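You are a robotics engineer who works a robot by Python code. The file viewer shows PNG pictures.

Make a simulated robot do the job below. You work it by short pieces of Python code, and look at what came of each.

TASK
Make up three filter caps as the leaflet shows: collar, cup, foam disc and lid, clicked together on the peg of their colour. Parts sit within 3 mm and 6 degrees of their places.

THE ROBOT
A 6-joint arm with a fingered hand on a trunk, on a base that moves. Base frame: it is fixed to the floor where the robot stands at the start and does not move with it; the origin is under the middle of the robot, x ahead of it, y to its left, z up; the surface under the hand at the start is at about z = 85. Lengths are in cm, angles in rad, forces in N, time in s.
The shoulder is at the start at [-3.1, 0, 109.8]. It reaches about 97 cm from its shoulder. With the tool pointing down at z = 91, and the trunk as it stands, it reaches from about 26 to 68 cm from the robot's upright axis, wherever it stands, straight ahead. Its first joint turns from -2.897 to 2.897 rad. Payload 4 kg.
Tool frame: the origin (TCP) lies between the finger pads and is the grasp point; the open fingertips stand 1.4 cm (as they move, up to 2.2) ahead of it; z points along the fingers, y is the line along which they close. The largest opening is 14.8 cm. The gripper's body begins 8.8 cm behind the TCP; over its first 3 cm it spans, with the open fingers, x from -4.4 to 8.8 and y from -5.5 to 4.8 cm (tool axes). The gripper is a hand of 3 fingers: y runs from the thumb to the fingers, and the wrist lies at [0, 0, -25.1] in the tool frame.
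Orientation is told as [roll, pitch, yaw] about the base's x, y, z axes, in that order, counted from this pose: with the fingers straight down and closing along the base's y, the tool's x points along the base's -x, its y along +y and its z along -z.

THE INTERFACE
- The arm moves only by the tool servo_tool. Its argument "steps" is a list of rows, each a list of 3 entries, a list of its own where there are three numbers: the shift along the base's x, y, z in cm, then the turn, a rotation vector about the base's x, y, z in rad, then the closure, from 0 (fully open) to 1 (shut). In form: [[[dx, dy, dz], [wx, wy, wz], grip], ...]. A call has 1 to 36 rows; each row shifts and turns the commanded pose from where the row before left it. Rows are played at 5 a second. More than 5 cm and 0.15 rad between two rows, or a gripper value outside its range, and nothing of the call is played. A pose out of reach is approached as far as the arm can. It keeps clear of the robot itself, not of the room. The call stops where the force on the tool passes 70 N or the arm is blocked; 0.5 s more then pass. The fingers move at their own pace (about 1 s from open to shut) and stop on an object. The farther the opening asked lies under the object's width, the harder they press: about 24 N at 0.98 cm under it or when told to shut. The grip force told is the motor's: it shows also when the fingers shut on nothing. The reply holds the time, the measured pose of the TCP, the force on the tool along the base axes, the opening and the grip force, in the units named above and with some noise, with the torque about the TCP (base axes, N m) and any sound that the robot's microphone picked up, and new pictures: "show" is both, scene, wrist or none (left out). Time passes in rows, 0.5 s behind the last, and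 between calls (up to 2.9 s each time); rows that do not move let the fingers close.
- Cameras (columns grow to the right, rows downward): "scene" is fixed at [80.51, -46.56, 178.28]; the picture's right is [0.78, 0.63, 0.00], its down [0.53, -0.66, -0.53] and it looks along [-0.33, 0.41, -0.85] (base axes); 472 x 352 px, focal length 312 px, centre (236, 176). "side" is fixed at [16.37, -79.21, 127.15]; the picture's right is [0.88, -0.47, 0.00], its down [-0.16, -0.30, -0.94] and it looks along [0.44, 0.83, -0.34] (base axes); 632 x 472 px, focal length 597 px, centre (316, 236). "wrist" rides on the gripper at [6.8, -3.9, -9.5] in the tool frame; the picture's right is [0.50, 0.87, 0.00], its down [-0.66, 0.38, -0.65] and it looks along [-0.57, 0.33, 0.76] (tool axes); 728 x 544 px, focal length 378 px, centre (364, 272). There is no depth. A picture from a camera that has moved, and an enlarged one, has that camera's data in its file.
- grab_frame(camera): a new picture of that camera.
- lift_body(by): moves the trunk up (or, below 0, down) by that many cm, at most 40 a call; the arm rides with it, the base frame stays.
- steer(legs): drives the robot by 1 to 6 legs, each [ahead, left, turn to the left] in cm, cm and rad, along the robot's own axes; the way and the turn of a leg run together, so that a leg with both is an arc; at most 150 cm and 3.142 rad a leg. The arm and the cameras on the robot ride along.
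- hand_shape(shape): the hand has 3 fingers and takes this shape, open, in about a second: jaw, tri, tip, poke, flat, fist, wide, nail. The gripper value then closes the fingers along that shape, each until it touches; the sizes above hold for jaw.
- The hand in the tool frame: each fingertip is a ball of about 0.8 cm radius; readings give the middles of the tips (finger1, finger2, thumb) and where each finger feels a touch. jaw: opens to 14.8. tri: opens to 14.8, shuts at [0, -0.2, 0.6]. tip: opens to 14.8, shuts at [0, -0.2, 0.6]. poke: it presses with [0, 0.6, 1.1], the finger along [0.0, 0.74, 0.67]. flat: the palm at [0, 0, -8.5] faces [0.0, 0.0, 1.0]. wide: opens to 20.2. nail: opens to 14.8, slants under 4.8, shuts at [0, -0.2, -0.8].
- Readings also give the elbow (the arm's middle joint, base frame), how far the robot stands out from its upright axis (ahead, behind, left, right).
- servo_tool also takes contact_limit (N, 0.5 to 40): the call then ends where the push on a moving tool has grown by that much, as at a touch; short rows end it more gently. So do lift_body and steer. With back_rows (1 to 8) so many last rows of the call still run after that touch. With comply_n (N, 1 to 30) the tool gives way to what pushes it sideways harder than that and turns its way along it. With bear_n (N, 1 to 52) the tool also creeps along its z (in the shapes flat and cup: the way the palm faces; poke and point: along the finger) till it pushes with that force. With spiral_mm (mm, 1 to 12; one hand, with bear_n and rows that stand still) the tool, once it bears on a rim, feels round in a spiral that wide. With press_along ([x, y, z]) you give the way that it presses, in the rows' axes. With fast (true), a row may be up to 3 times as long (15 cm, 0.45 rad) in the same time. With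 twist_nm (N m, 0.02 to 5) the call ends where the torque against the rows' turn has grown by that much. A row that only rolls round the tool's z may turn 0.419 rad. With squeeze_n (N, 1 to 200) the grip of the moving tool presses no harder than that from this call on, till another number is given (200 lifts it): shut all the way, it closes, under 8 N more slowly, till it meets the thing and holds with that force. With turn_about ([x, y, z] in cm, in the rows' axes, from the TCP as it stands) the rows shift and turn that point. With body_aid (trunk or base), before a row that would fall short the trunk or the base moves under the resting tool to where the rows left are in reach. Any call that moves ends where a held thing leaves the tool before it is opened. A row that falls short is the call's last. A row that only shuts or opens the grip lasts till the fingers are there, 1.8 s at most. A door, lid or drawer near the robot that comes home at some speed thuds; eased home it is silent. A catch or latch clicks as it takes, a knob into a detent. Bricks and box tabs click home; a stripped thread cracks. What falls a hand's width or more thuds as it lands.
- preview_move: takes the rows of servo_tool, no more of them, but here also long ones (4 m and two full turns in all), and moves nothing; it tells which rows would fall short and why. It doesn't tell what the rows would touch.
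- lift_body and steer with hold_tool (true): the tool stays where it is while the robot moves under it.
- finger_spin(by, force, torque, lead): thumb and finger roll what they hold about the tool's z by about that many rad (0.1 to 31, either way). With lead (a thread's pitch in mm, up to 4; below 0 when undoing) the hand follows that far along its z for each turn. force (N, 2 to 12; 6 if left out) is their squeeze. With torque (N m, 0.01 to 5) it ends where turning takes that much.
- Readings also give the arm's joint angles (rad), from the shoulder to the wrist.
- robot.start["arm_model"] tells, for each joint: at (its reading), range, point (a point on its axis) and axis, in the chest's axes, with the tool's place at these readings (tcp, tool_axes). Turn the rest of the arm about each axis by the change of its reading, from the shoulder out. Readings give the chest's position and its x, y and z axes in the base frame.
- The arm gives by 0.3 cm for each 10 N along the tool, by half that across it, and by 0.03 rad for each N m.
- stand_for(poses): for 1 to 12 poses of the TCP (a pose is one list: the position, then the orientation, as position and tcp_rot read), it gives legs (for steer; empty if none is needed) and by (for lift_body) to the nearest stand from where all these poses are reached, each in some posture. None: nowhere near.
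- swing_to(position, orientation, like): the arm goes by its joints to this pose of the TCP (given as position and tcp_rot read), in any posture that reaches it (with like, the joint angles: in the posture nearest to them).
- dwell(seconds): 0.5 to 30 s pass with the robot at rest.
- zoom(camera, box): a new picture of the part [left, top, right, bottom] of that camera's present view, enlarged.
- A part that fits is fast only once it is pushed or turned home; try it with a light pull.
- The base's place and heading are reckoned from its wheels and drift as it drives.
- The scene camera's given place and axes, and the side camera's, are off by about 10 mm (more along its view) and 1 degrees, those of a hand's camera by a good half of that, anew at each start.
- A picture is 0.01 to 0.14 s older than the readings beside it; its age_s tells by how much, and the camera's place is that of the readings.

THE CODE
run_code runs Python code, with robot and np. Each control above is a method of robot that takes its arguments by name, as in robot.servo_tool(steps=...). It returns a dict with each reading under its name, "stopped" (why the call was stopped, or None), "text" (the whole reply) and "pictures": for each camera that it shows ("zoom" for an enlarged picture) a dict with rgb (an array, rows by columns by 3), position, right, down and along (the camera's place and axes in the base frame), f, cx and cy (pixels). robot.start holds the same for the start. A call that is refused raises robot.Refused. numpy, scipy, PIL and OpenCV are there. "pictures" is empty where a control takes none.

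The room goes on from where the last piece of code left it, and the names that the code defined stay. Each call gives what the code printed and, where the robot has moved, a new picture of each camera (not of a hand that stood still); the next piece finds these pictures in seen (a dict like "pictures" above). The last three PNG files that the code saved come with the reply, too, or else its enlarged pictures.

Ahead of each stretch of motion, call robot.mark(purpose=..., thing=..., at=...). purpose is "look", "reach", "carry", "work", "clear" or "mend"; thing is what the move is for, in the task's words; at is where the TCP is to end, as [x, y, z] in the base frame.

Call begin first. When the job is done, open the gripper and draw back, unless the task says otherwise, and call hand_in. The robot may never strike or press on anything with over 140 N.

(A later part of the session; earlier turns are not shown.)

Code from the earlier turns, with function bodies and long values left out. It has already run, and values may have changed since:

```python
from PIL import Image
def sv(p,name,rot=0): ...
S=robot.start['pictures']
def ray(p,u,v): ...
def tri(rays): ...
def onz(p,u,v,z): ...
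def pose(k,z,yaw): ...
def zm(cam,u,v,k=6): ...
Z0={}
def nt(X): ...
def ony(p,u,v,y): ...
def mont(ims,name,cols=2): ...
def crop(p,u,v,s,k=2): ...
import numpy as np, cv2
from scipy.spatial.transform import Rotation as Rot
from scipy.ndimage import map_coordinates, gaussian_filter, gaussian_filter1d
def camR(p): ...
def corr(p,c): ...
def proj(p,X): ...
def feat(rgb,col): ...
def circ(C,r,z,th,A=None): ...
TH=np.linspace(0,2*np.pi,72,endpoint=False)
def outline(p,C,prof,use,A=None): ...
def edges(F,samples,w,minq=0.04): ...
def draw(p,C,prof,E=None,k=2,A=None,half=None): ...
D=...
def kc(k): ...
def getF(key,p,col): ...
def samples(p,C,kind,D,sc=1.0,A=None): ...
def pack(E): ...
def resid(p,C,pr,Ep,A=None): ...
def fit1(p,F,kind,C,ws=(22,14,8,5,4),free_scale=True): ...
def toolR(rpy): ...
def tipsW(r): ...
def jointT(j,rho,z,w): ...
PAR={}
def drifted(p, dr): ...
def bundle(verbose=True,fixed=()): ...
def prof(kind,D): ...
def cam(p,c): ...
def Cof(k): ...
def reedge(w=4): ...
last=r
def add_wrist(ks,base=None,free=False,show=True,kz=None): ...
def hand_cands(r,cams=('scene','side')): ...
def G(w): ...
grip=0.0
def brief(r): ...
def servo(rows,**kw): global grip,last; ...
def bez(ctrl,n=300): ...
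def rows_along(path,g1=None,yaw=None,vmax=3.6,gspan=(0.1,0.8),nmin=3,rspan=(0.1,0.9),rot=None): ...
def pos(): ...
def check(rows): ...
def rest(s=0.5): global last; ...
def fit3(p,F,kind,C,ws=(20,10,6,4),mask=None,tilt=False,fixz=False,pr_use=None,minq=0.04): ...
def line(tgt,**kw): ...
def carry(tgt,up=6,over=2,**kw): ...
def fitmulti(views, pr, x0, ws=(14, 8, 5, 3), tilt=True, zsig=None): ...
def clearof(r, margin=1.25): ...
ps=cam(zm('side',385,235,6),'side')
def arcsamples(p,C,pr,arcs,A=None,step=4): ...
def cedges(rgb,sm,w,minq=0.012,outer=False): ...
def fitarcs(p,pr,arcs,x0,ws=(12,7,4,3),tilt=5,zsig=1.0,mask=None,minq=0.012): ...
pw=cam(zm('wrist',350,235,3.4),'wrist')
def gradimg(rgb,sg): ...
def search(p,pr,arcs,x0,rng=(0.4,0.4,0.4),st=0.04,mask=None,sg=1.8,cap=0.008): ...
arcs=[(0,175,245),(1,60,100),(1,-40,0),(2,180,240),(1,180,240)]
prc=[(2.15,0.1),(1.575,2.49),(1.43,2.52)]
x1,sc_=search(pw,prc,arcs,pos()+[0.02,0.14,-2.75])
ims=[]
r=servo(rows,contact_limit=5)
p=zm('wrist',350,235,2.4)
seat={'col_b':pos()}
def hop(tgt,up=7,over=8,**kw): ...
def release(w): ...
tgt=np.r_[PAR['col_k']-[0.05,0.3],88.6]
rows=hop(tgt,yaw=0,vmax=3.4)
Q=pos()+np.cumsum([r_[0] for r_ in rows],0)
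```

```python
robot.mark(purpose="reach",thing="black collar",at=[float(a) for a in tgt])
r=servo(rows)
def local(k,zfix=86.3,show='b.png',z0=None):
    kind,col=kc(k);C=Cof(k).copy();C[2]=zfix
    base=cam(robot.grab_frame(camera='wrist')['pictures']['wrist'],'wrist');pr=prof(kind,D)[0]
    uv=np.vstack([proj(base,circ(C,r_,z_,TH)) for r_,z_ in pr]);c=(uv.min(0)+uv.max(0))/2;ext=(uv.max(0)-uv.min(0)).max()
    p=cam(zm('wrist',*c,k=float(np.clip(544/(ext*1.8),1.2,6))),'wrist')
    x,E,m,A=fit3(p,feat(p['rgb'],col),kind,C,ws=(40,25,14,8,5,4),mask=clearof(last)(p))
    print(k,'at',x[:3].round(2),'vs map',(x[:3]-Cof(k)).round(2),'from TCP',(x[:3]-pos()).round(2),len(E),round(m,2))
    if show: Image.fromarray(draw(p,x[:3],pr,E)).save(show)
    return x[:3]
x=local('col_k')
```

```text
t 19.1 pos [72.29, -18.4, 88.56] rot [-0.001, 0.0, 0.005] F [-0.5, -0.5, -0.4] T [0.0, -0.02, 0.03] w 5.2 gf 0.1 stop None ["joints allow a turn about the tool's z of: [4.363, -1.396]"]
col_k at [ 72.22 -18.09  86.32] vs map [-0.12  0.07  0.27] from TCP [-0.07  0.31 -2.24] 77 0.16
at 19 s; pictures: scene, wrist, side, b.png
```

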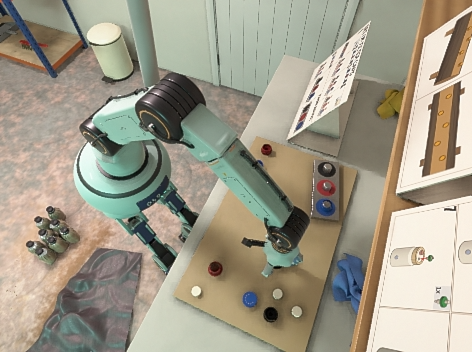

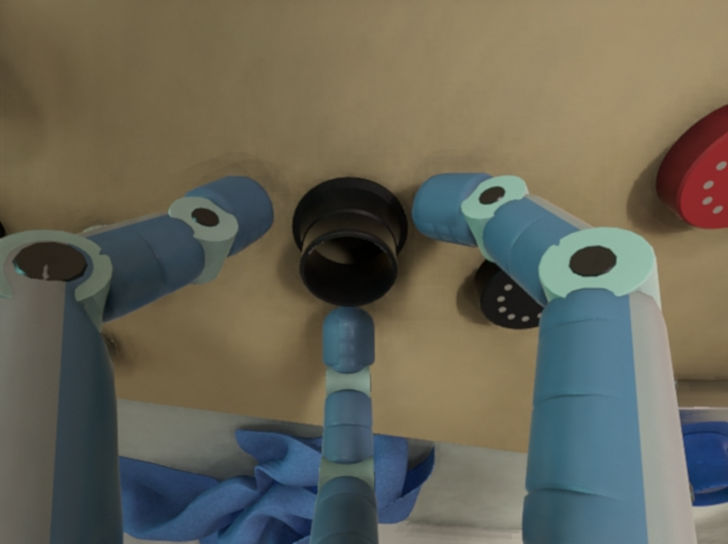

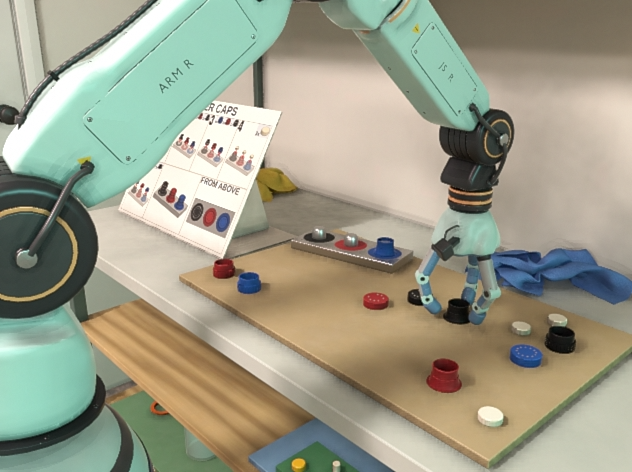

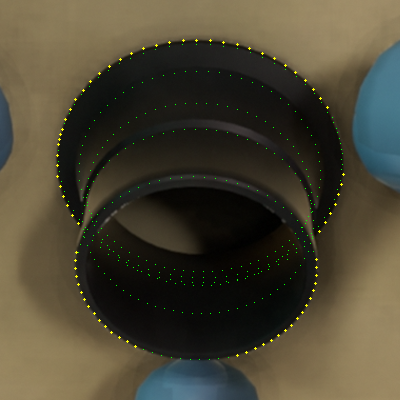

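```python
r=servo([([0,0,0],[0,0,0],1.0)],squeeze_n=12)
assert 2.6<r['grip_width']<3.4
tgt=np.r_[PAR['peg_k']-[0.07,0.48],93.25]
rows=carry(tgt,up=8,over=3,yaw=0,vmax=3.8);check(rows)
robot.mark(purpose="carry",thing="black collar",at=[float(tgt[0]),float(tgt[1]),90.7])
r=servo(rows);print(r['fingertips'])
def held(kind,dz,show=True,tilt=20):
    pw=cam(zm('wrist',350,240,3.0),'wrist')
    pr,arcs=HM[kind];mk=clearof(last,1.05)(pw)
    x1,sc_=search(pw,pr,arcs,pos()+[0,0.3,dz],mask=mk)
    x,E,m,A=fitarcs(pw,pr,arcs,x1,tilt=tilt,ws=(5,4,3),minq=0.005,mask=mk)
    print('held',x[:3].round(2),'tilt',x[3:].round(3),'from TCP',(x[:3]-pos()).round(2),'n',len(E),'res',round(m,2),'score',round(sc_,2))
    return x,draw(pw,x[:3],pr,E,A=A),pw
HM={'col':(prc,[(0,170,250),(1,60,110),(1,-50,0),(2,180,240),(1,180,240)])}
def pegfit(k):
    base=cam(robot.grab_frame(camera='wrist')['pictures']['wrist'],'wrist');C=Cof(k)+[-0.07,-0.12,0.25]
    c=proj(base,C+[0,0,D['blk']]);p=cam(zm('wrist',*c,2.4),'wrist');mk=clearof(last,1.3)(p)
    x,E,m,A=fit3(p,feat(p['rgb'],kc(k)[1]),'peg',C,ws=(16,10,6,4),mask=lambda e:mk(e) and 120<np.degrees(e[1])<300)
    print(k,x[:3].round(2),'vs map',(x[:3]-Cof(k)).round(2),len(E),round(m,2))
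    return x[:3],draw(p,x[:3],prof('peg',D)[0],E)
def sideview(k,z=91.5):
    return zm('side',*proj(cam(S['side'],'side'),np.r_[PAR[k],z]),6)
xh,im1,pw=held('col',-2.55);xp,im2=pegfit('peg_k');print('offset',(xp-xh[:3]).round(2))
mont([im1,im2,sideview('peg_k')['rgb'],pw['rgb']],'a.png')
```

```text
t 20.6 pos [72.31, -18.4, 88.59] rot [-0.001, 0.0, 0.003] F [-0.9, -0.4, 0.3] T [-0.03, -0.02, -0.01] w 2.63 gf 12.0 stop None ['mean force: [-0.06, 0.19, 0.31]', 'touch: [[1.44, 0.68, 0.62], [-1.33, 0.93, 0.67], [-0.11, -1.28, 0.55]]', "joints allow a turn about the tool's z of: [4.363, -1.396]"]
every row is in reach
t 24.2 pos [67.99, 17.66, 93.24] rot [-0.002, -0.007, -0.006] F [-0.4, 0.3, -0.4] T [-0.01, 0.02, -0.02] w 2.7 gf 12.5 stop None ['touch: [[1.4, 0.8, 0.58], [-1.35, 0.9, 0.58], [-0.08, -1.37, 0.57]]', "joints allow a turn about the tool's z of: [3.84, -2.094]"]
[[1.96, 1.14, 0.57], [-1.89, 1.12, 0.56], [0.05, -1.96, 0.47]]
held [68.   17.98 91.13] tilt [ 0.004 -0.009] from TCP [ 0.01  0.32 -2.11] n 71 res 0.2 score 0.9
peg_k [68.1  17.97 86.36] vs map [-0.02 -0.22  0.31] 32 0.08
offset [ 0.1  -0.02 -4.77]
at 24 s; pictures: scene, wrist, side, a.png
```

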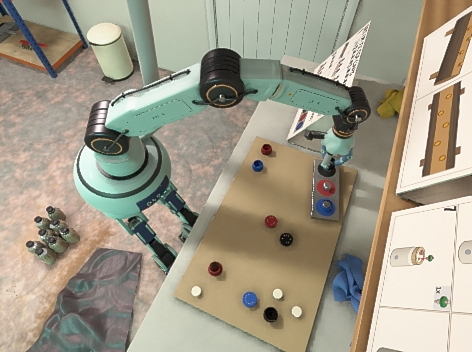

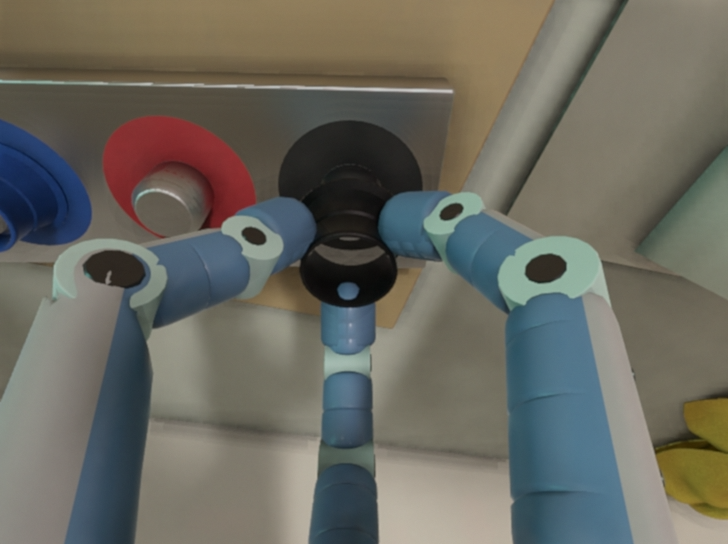

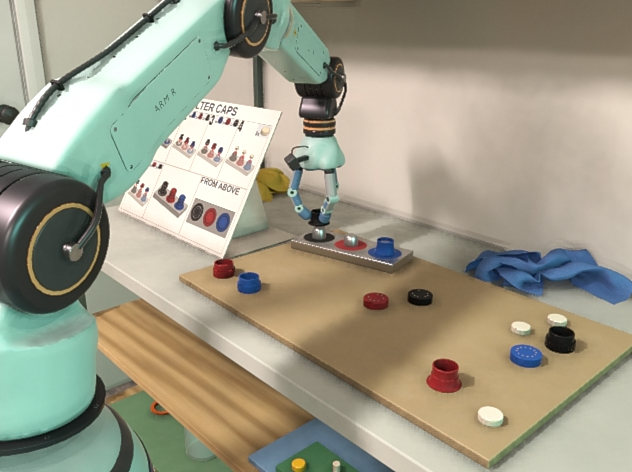

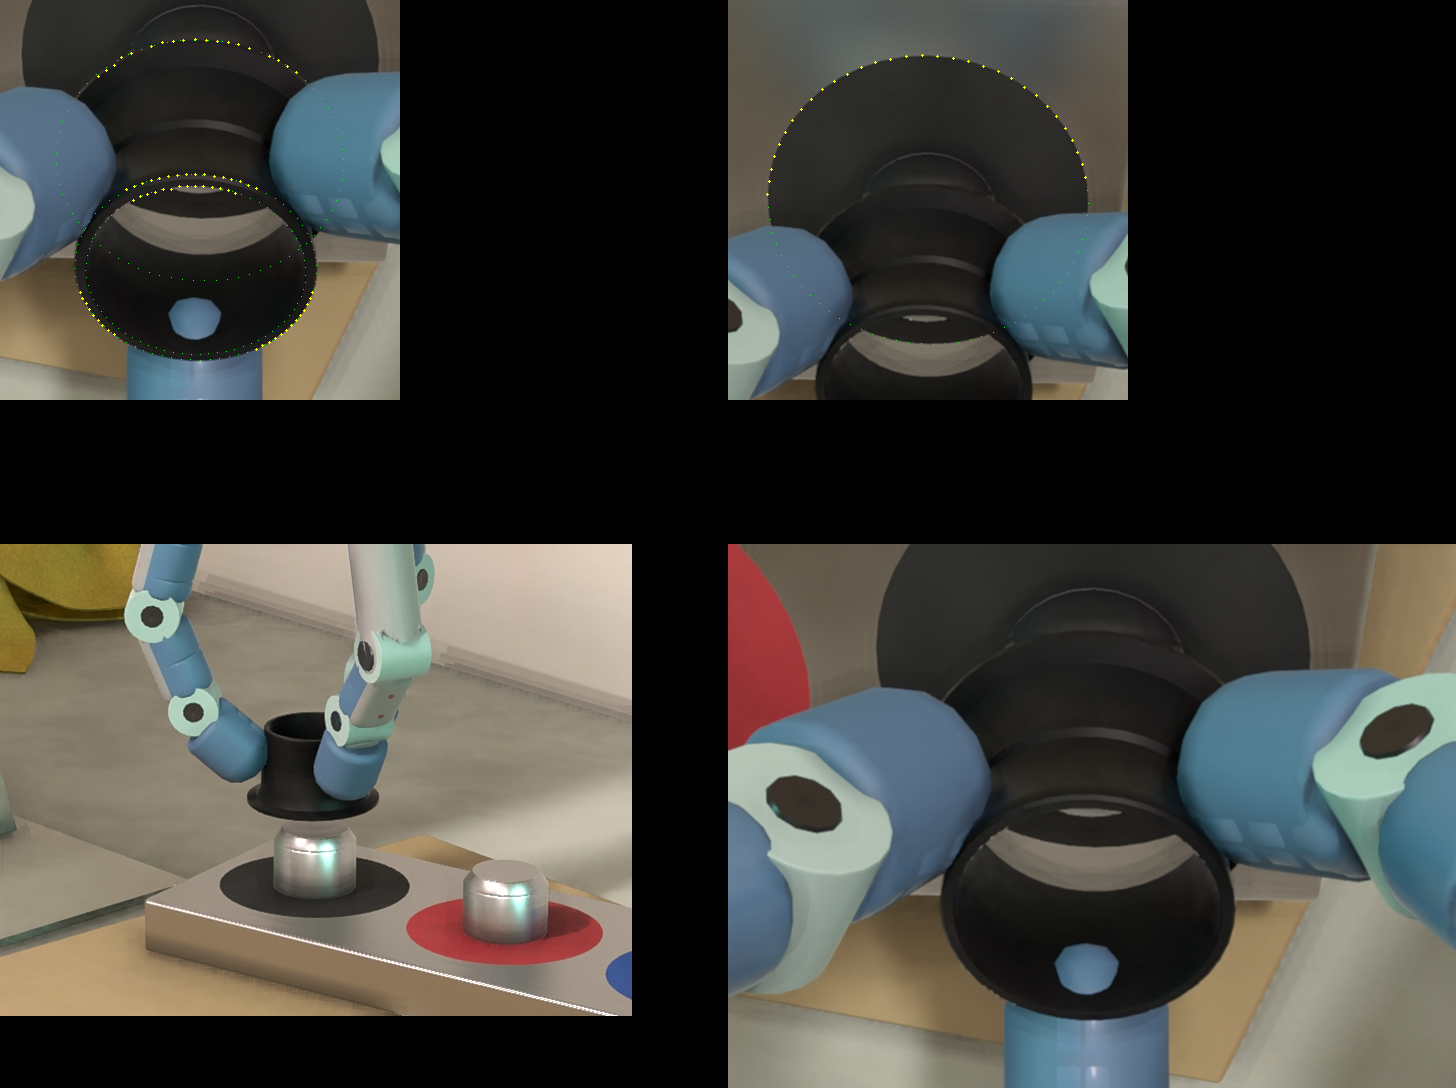

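```python
def level(yaw=None):
    rp=last['tcp_rot'];tgt=Rot.from_euler('xyz',[0,0,rp[2] if yaw is None else yaw])
    return (tgt*Rot.from_euler('xyz',rp).inv()).as_rotvec()
def setdown(dxy,dz,extra=0.5,limit=5,w=(0,0,0),fine=0.7,**kw):
    dxy=np.array(dxy[:2]);w=np.array(w,float)
    rows=[(np.r_[dxy*.7,-0.15],w*.7,grip),(np.r_[dxy*.3,-0.25],w*.3,grip)]
    rem=dz-0.4-fine
    if rem>0:
        n=int(np.ceil(rem/0.42));rows+=[([0,0,-rem/n],[0,0,0],grip)]*n
    rem=min(dz-0.4,fine)+extra;n=int(np.ceil(rem/0.22));rows+=[([0,0,-rem/n],[0,0,0],grip)]*n
    return servo(rows,contact_limit=limit,**kw)
rest()
xh,im1,pw=held('col',-2.2);xp,im2=pegfit('peg_k');off=xp-xh[:3];print('offset',off.round(2))
assert np.linalg.norm(off[:2])<0.35
z0=pos()[2];dz=xh[2]-(xp[2]+D['blk'])
r=setdown(off,dz);print('went',z0-pos()[2],'expected',dz)
sv(sideview('peg_k',90),'a.png')
```

```text
t 24.7 pos [67.99, 17.65, 93.25] rot [0.0, -0.007, -0.006] F [0.3, 1.1, 0.3] T [0.0, -0.02, -0.03] w 2.7 gf 12.0 stop None ['mean force: [0.18, 0.15, -0.1]', 'touch: [[1.39, 0.76, 0.62], [-1.45, 0.92, 0.59], [0.03, -1.41, 0.66]]']
[[1.96, 1.14, 0.57], [-1.89, 1.12, 0.56], [0.05, -1.96, 0.47]]
held [68.   17.97 91.15] tilt [ 0.005 -0.009] from TCP [ 0.01  0.32 -2.1 ] n 69 res 0.17 score 0.89
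peg_k [68.1  17.96 86.38] vs map [-0.02 -0.22  0.32] 32 0.09
offset [ 0.1  -0.01 -4.77]
t 27.9 pos [68.23, 17.57, 90.18] rot [0.0, -0.007, -0.006] F [-0.7, 0.3, 0.9] T [0.01, -0.02, 0.01] w 2.76 gf 11.8 stop stopped in row 13: the force on the tool changed by as much as was asked; the commanded pose now lies on the row's line, as far along as the tool got ['touch: [[1.44, 0.78, 0.66], [-1.54, 0.79, 0.41], [-0.16, -1.43, 0.59]]', "joints allow a turn about the tool's z of: [3.84, -2.094]", "stopped in row 13: the force on the tool changed by as much as was asked; the commanded pose now lies on the row's line, as far along as the tool got"]
went 3.069999999999993 expected 2.9295546993318027
at 28 s; pictures: scene, wrist, side, a.png
```

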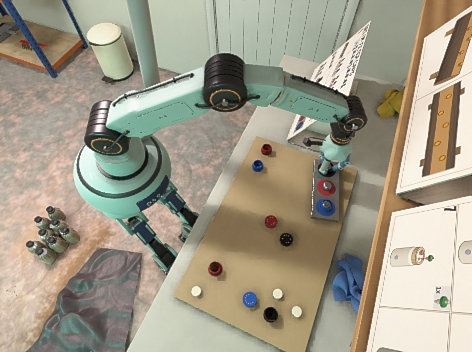

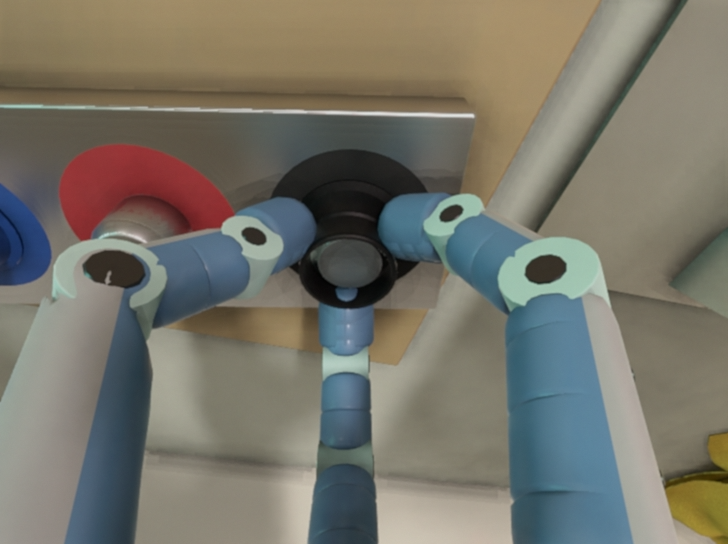

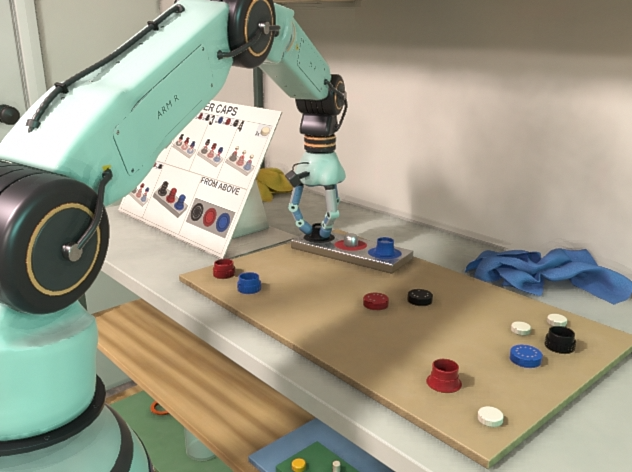

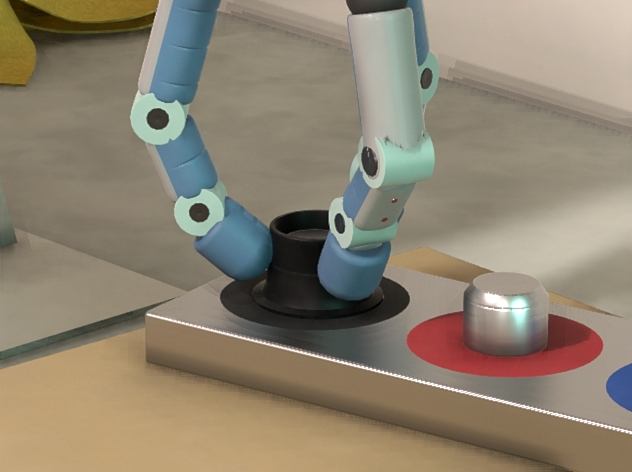

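```python
seat['col_k']=pos()
robot.mark(purpose="clear",thing="black collar",at=[float(a) for a in pos()+[0,0,3]])
release(5.2)
tgt=np.r_[PAR['col_r']-[0.1,0.2],88.65]
rows=hop(tgt,up=9,over=9,yaw=0,vmax=4.4)
Q=pos()+np.cumsum([r_[0] for r_ in rows],0);print(Q.round(1));check(rows)
robot.mark(purpose="reach",thing="red collar",at=[float(a) for a in tgt])
```

```text
t 29.1 pos [68.24, 17.57, 90.13] rot [0.0, -0.007, -0.006] F [-0.2, 0.0, 0.0] T [0.0, -0.02, 0.02] w 5.31 gf 0.1 stop None ['mean force: [-0.28, 0.36, 0.7]', "joints allow a turn about the tool's z of: [3.84, -2.094]"]
[[ 68.2  17.5  90.6]
 [ 68.2  17.2  91.8]
 [ 68.   16.   93.3]
 [ 67.5  13.7  94.5]
 [ 67.   10.7  95.3]
 [ 66.3   7.2  95.8]
 [ 65.6   3.3  96.1]
 [ 64.9  -0.8  96.3]
 [ 64.1  -5.1  96.3]
 [ 63.3  -9.4  96.2]
 [ 62.6 -13.6  96. ]
 [ 61.8 -17.8  95.7]
 [ 61.1 -21.6  95.2]
 [ 60.5 -25.1  94.6]
 [ 59.9 -28.1  93.6]
 [ 59.5 -30.2  92.2]
 [ 59.4 -31.   90.4]
 [ 59.4 -31.1  89.1]
 [ 59.4 -31.1  88.6]]
every row is in reach
at 29 s; pictures: scene, wrist, side
```

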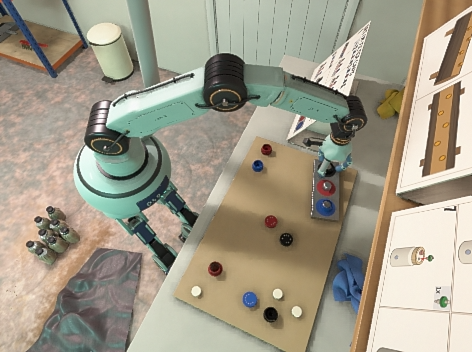

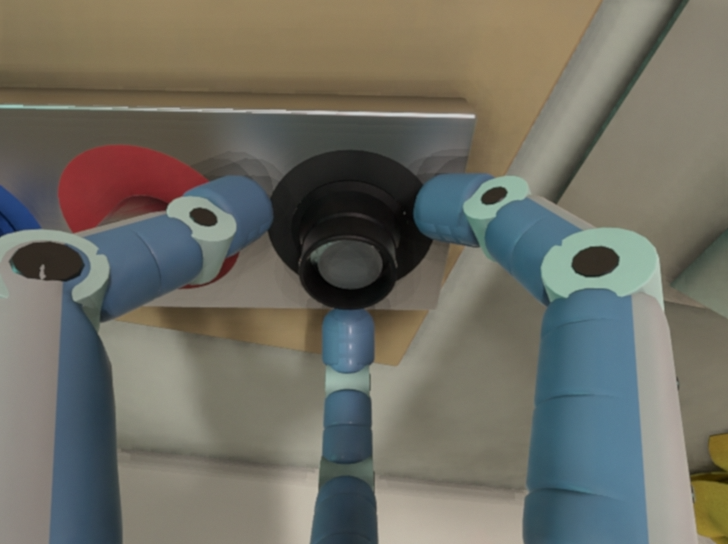

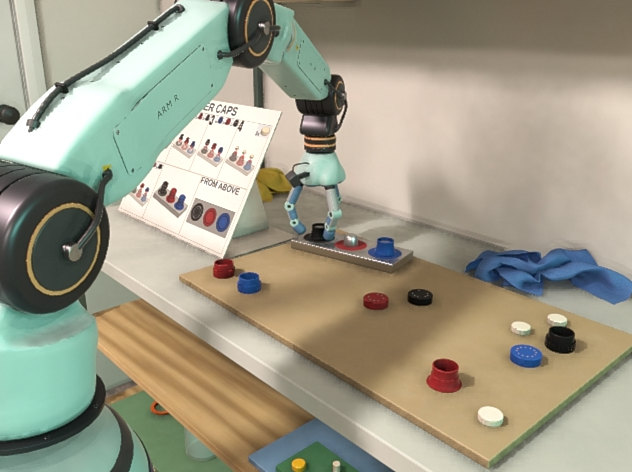

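```python
r=servo(rows)
x=local('col_r')
```

```text
t 33.3 pos [59.38, -31.15, 88.8] rot [0.005, 0.001, 0.002] F [-0.1, -0.3, 0.1] T [0.02, 0.02, 0.0] w 5.3 gf 0.0 stop None ["joints allow a turn about the tool's z of: [4.712, -1.222]"]
col_r at [ 59.39 -30.94  86.2 ] vs map [-0.07 -0.03  0.15] from TCP [ 0.01  0.21 -2.6 ] 83 0.25
at 33 s; pictures: scene, wrist, side, b.png
```

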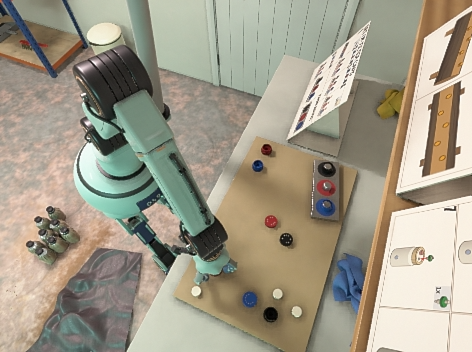

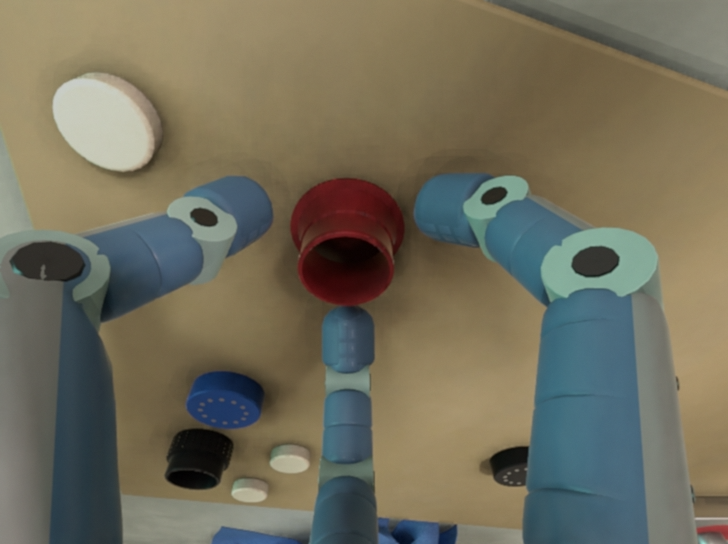

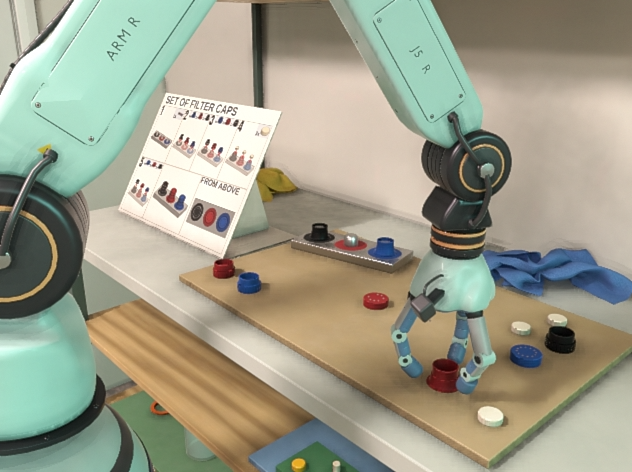

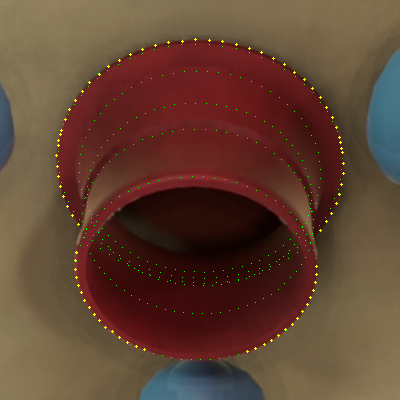

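```python
r=servo([([0,-0.05,-0.3],[0,0,0],G(4.2)),([0,0,0],[0,0,0],1.0)],squeeze_n=12)
assert 2.5<r['grip_width']<3.4
tgt=np.r_[PAR['peg_r']-[0.05,0.48],93.25]
rows=carry(tgt,up=8,over=3.5,yaw=0,vmax=4.0);check(rows)
robot.mark(purpose="carry",thing="red collar",at=[float(tgt[0]),float(tgt[1]),90.4])
r=servo(rows);rest()
xh,im1,pw=held('col',-2.3);xp,im2=pegfit('peg_r');off=xp-xh[:3];print('offset',off.round(2))
mont([im1,im2,sideview('peg_r')['rgb'],pw['rgb']],'a.png')
```

```text
t 35.1 pos [59.31, -30.96, 88.42] rot [0.005, 0.001, 0.002] F [0.8, 0.7, -0.1] T [0.01, 0.01, -0.07] w 3.0 gf 11.8 stop None ['touch: [[1.42, 0.7, 0.42], [-1.27, 0.94, 0.51], [-0.07, -1.53, 0.52]]', "joints allow a turn about the tool's z of: [4.712, -1.222]"]
every row is in reach
t 39.2 pos [71.4, 11.24, 93.14] rot [-0.001, 0.003, 0.002] F [0.5, 0.1, 0.0] T [0.03, -0.03, -0.02] w 3.01 gf 12.1 stop None ['touch: [[1.38, 0.74, 0.46], [-1.35, 0.75, 0.52], [-0.09, -1.57, 0.48]]', "joints allow a turn about the tool's z of: [3.84, -1.92]"]
t 39.7 pos [71.41, 11.25, 93.14] rot [-0.001, 0.003, 0.002] F [-0.1, -1.2, -0.4] T [0.0, 0.03, -0.02] w 3.05 gf 11.6 stop None ['mean force: [-0.01, 0.25, -0.27]', 'touch: [[1.37, 0.76, 0.44], [-1.39, 0.88, 0.48], [-0.12, -1.63, 0.5]]']
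[[1.8, 1.09, 0.48], [-1.89, 1.18, 0.51], [-0.01, -2.15, 0.47]]
held [71.28 11.38 91.15] tilt [0.    0.017] from TCP [-0.13  0.13 -1.99] n 74 res 0.29 score 0.97
peg_r [71.38 11.65 86.21] vs map [-0.15 -0.12  0.16] 33 0.14
offset [ 0.1   0.28 -4.93]
at 40 s; pictures: scene, wrist, side, a.png
```

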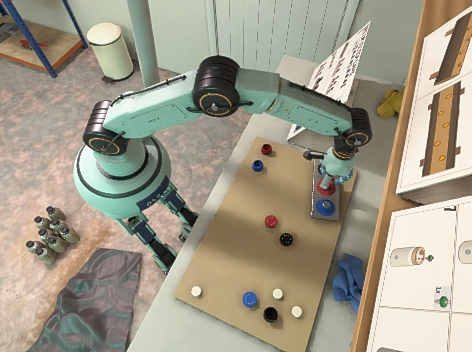

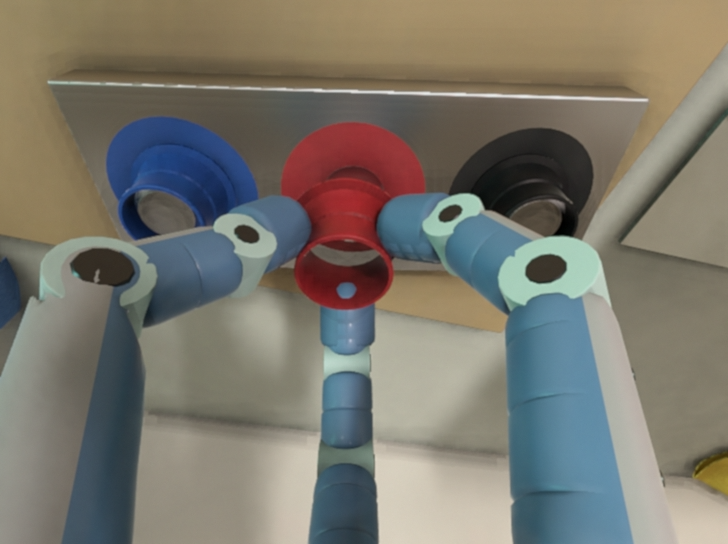

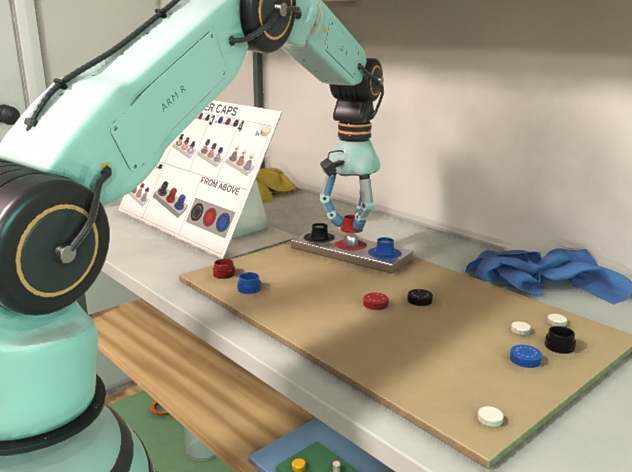

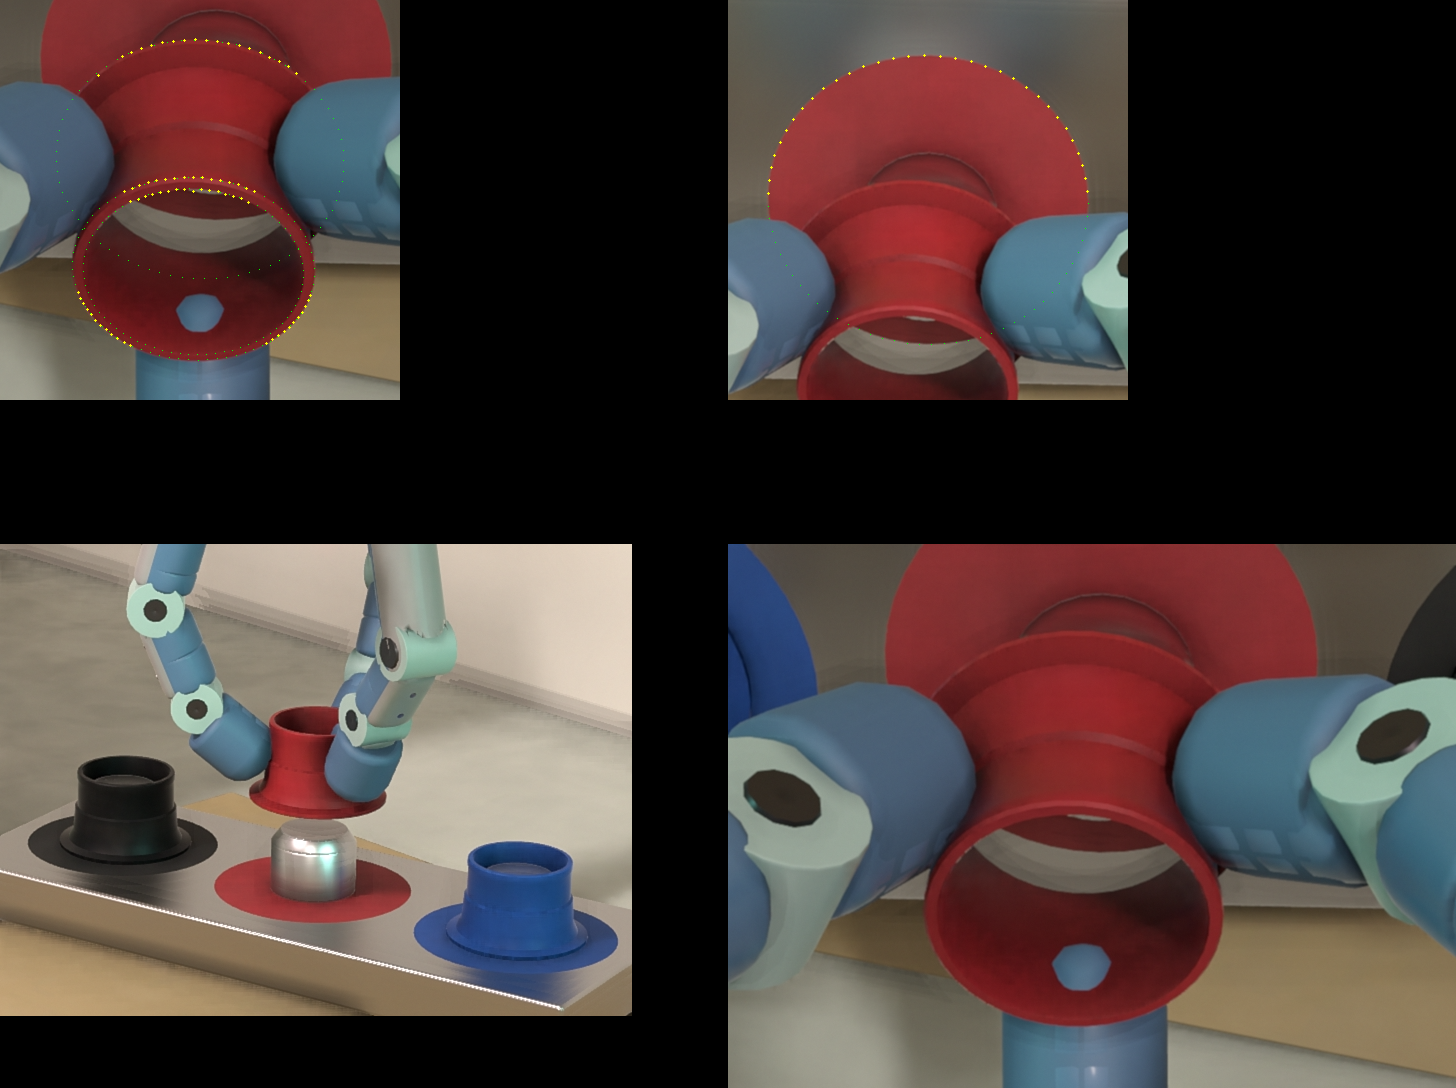

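```python
z0=pos()[2];dz=xh[2]-(xp[2]+D['blk'])
r=setdown(off,dz);print('went',z0-pos()[2],'expected',dz)
sv(sideview('peg_r',90),'a.png')
```

```text
t 42.9 pos [71.57, 11.47, 89.99] rot [-0.001, 0.003, 0.002] F [-0.4, 1.0, 1.1] T [-0.02, 0.01, 0.0] w 3.08 gf 12.3 stop stopped in row 13: the force on the tool changed by as much as was asked; the commanded pose now lies on the row's line, as far along as the tool got ['touch: [[1.38, 0.68, 0.54], [-1.4, 0.9, 0.42], [-0.06, -1.61, 0.49]]', "joints allow a turn about the tool's z of: [3.84, -1.92]", "stopped in row 13: the force on the tool changed by as much as was asked; the commanded pose now lies on the row's line, as far along as the tool got"]
went 3.1500000000000057 expected 3.0954503893489544
at 43 s; pictures: scene, wrist, side, a.png
```

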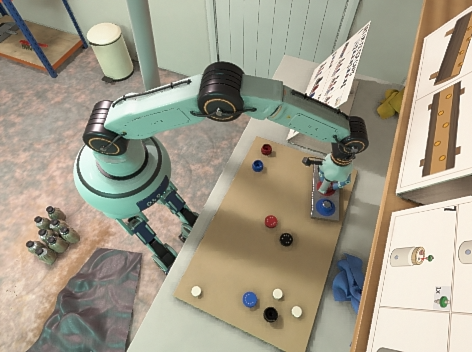

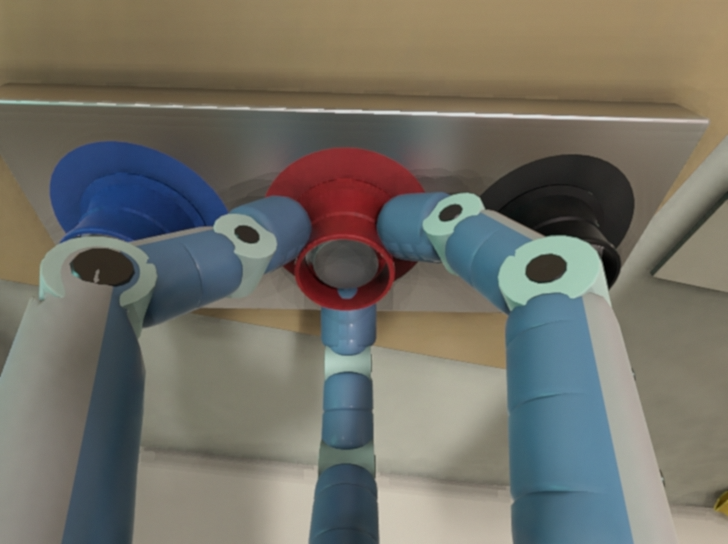

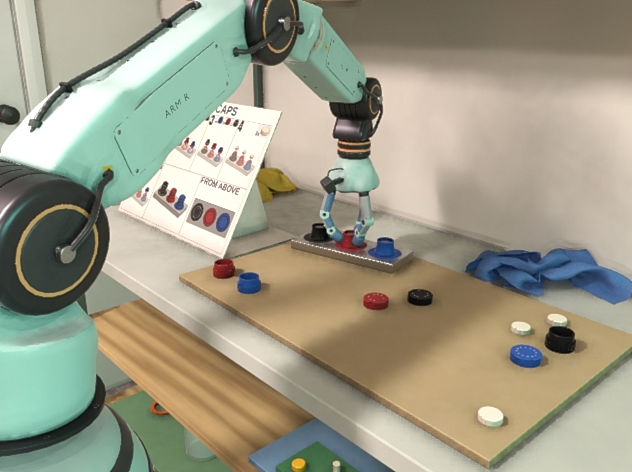

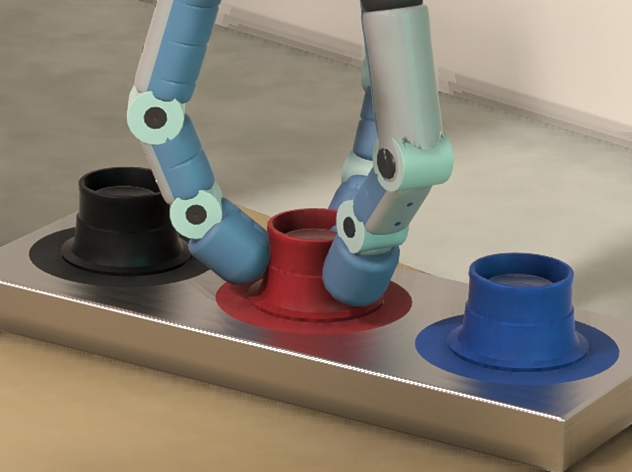

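```python
seat['col_r']=pos()
pl=zm('side',205,212,6);sv(pl,'a.png')
Image.fromarray(crop(pl,340,270,150,3.5)).save('b.png')
Image.fromarray(crop(pl,120,160,110,4)).save('c.png')
```

```text
at 43 s; pictures: a.png, b.png, c.png
```

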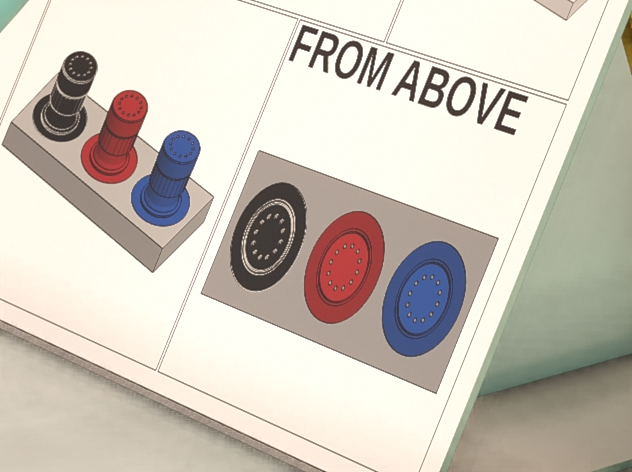

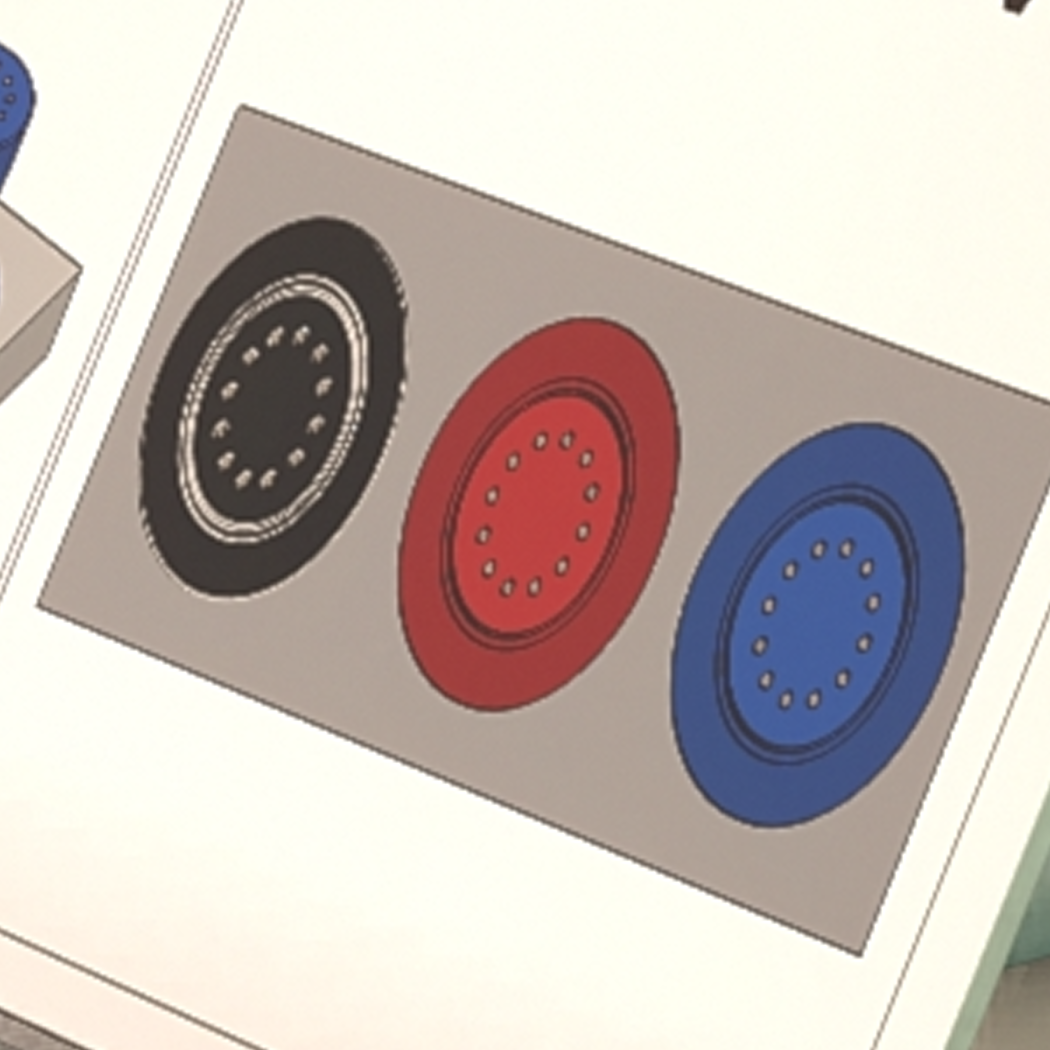

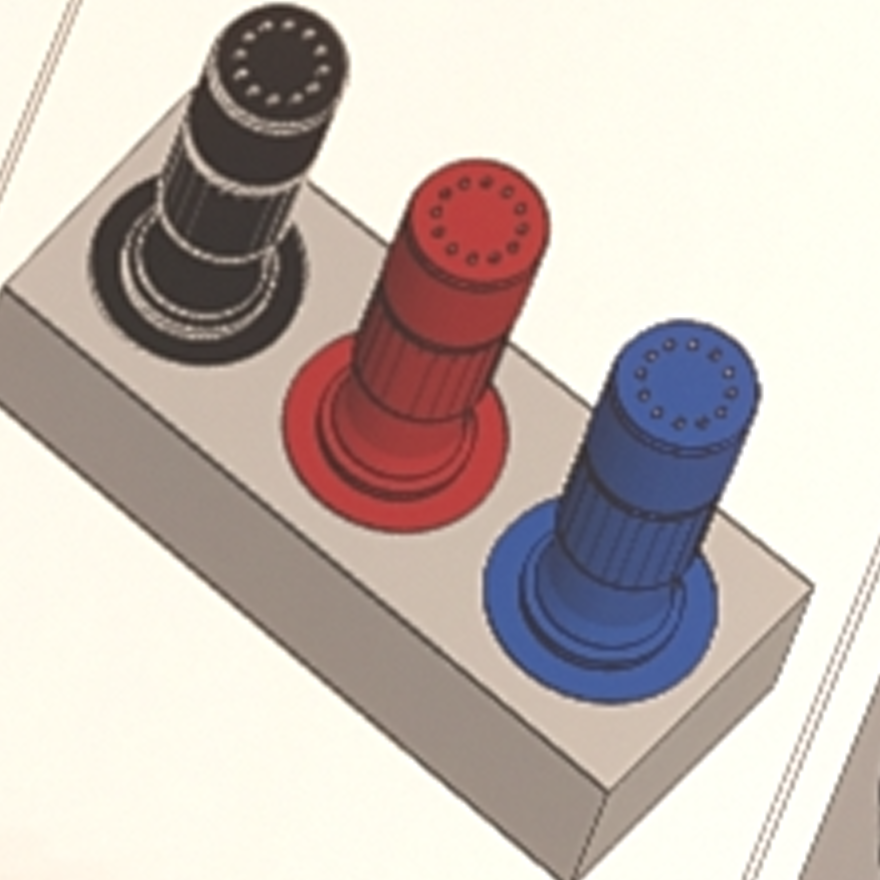

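```python
rowaz=np.degrees(np.arctan2(*(PAR['peg_k']-PAR['peg_b'])[::-1]));print('row',rowaz)
PH={}
for k in ['lid_r','lid_k','lid_b']:
    for c_ in ['scene','side']:
        p=cam(Z0[k,c_],c_);th=np.linspace(0,2*np.pi,720,endpoint=False);best=None
        for r_ in np.arange(1.0,1.35,0.03):
            uv=proj(p,circ(Cof(k),r_,D['lid_h'],th))-0.5
            v=map_coordinates(p['rgb'][...,1].astype(float),[uv[:,1],uv[:,0]],order=1)
            c=(v*np.exp(1j*12*th)).mean()
            if best is None or abs(c)>abs(best[0]): best=(c,r_)
        ph=np.degrees(np.angle(best[0]))/12;print(k,c_,round(ph,1),round(best[1],2),round(abs(best[0]),1))
        if c_=='scene': PH[k]=ph
    print(' turn needed',(rowaz-PH[k]+15)%30-15)
ims=[]
for k in ['cup_r','cup_b','cup_k']:
    p=cam(Z0[k,'side'],'side');az=np.arctan2(*(p['position']-Cof(k))[:2][::-1])
    th=az+np.radians(np.arange(-70,70.1,0.25));zz=np.linspace(1.2,0.1,100)
    uv=np.stack([proj(p,circ(Cof(k),1.95,z_,th)) for z_ in zz])-0.5
    U=map_coordinates(p['rgb'].astype(float).sum(2),[uv[...,1],uv[...,0]],order=1)
    v=U[15:85].mean(0);v=np.abs(v-gaussian_filter1d(v,10));v-=v.mean()
    cs={n:(v*np.exp(1j*n*th)).mean() for n in range(14,40)};n=max(cs,key=lambda n:abs(cs[n]))
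    PH[k]=np.degrees(np.angle(cs[24]))/24
    print(k,n,round(PH[k],1),' turn needed',(rowaz-PH[k]+7.5)%15-7.5)
    U=(U-U.min())/(U.max()-U.min())*255;ims.append(np.repeat(U[...,None],3,2).astype(np.uint8))
mont(ims,'a.png',1)
```

```text
row 118.05475710586124
lid_r scene 13.0 1.21 29.4
lid_r side 13.0 1.21 21.8
 turn needed -14.982624770511919
lid_k scene 3.0 1.18 37.1
lid_k side 3.0 1.21 25.0
 turn needed -4.919234640082152
lid_b scene -9.6 1.18 17.6
lid_b side -9.7 1.21 14.5
 turn needed 7.627005176031389
cup_r 24 -5.9  turn needed 3.9329378021048456
cup_b 24 3.8  turn needed -5.748711288438017
cup_k 24 -3.2  turn needed 1.2654155610129578
at 43 s; pictures: a.png
```

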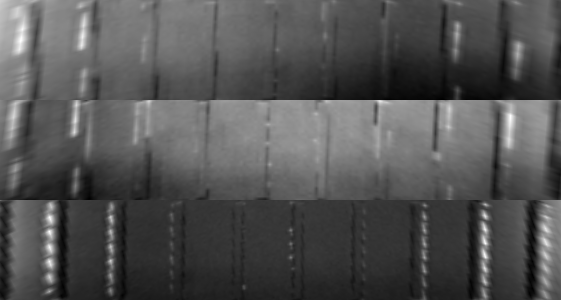

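```python
TURN={k:np.radians((rowaz-PH[k]+7.5)%15-7.5) for k in ['cup_r','cup_b','cup_k']}
TURN.update({k:np.radians((rowaz-PH[k]+15)%30-15) for k in ['lid_r','lid_b','lid_k']})
robot.mark(purpose="clear",thing="red collar",at=[float(a) for a in pos()+[0,0,3]])
release(5.2)
tgt=np.r_[PAR['cup_r']-[0.05,0.25],88.75]
rows=hop(tgt,up=8,over=8,yaw=-TURN['cup_r'],vmax=3.4,g1=G(5.4))
Q=pos()+np.cumsum([r_[0] for r_ in rows],0);print(Q.round(1));check(rows)
robot.mark(purpose="reach",thing="red cup",at=[float(a) for a in tgt])
r=servo(rows)
x=local('cup_r')
sv(zm('side',*proj(cam(S['side'],'side'),np.r_[PAR['cup_r'],89]),6),'a.png')
```

```text
t 43.8 pos [71.58, 11.39, 90.04] rot [-0.001, 0.003, 0.002] F [0.3, -0.1, 0.3] T [0.01, -0.02, 0.0] w 5.23 gf 0.0 stop None ['mean force: [0.01, 0.19, 1.23]', "joints allow a turn about the tool's z of: [3.84, -1.92]"]
[[71.6 11.4 90.5]
 [71.3 11.4 91.8]
 [70.3 11.5 93.4]
 [68.1 11.6 94.7]
 [65.2 11.7 95.3]
 [62.  11.9 95.5]
 [58.7 12.1 95.5]
 [55.3 12.3 95.3]
 [52.1 12.5 94.8]
 [49.3 12.6 93.9]
 [47.4 12.8 92.3]
 [46.7 12.8 90.5]
 [46.6 12.8 89.2]
 [46.6 12.8 88.8]]
every row is in reach
t 46.9 pos [46.54, 12.79, 88.79] rot [0.0, -0.001, -0.07] F [0.1, 0.5, -0.5] T [0.04, -0.02, 0.03] w 5.25 gf 0.0 stop None ["joints allow a turn about the tool's z of: [3.491, -2.443]"]
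cup_r at [46.84 12.92 86.21] vs map [ 0.19 -0.14  0.15] from TCP [ 0.3   0.13 -2.58] 74 0.28
at 47 s; pictures: scene, wrist, side, b.png, a.png
```

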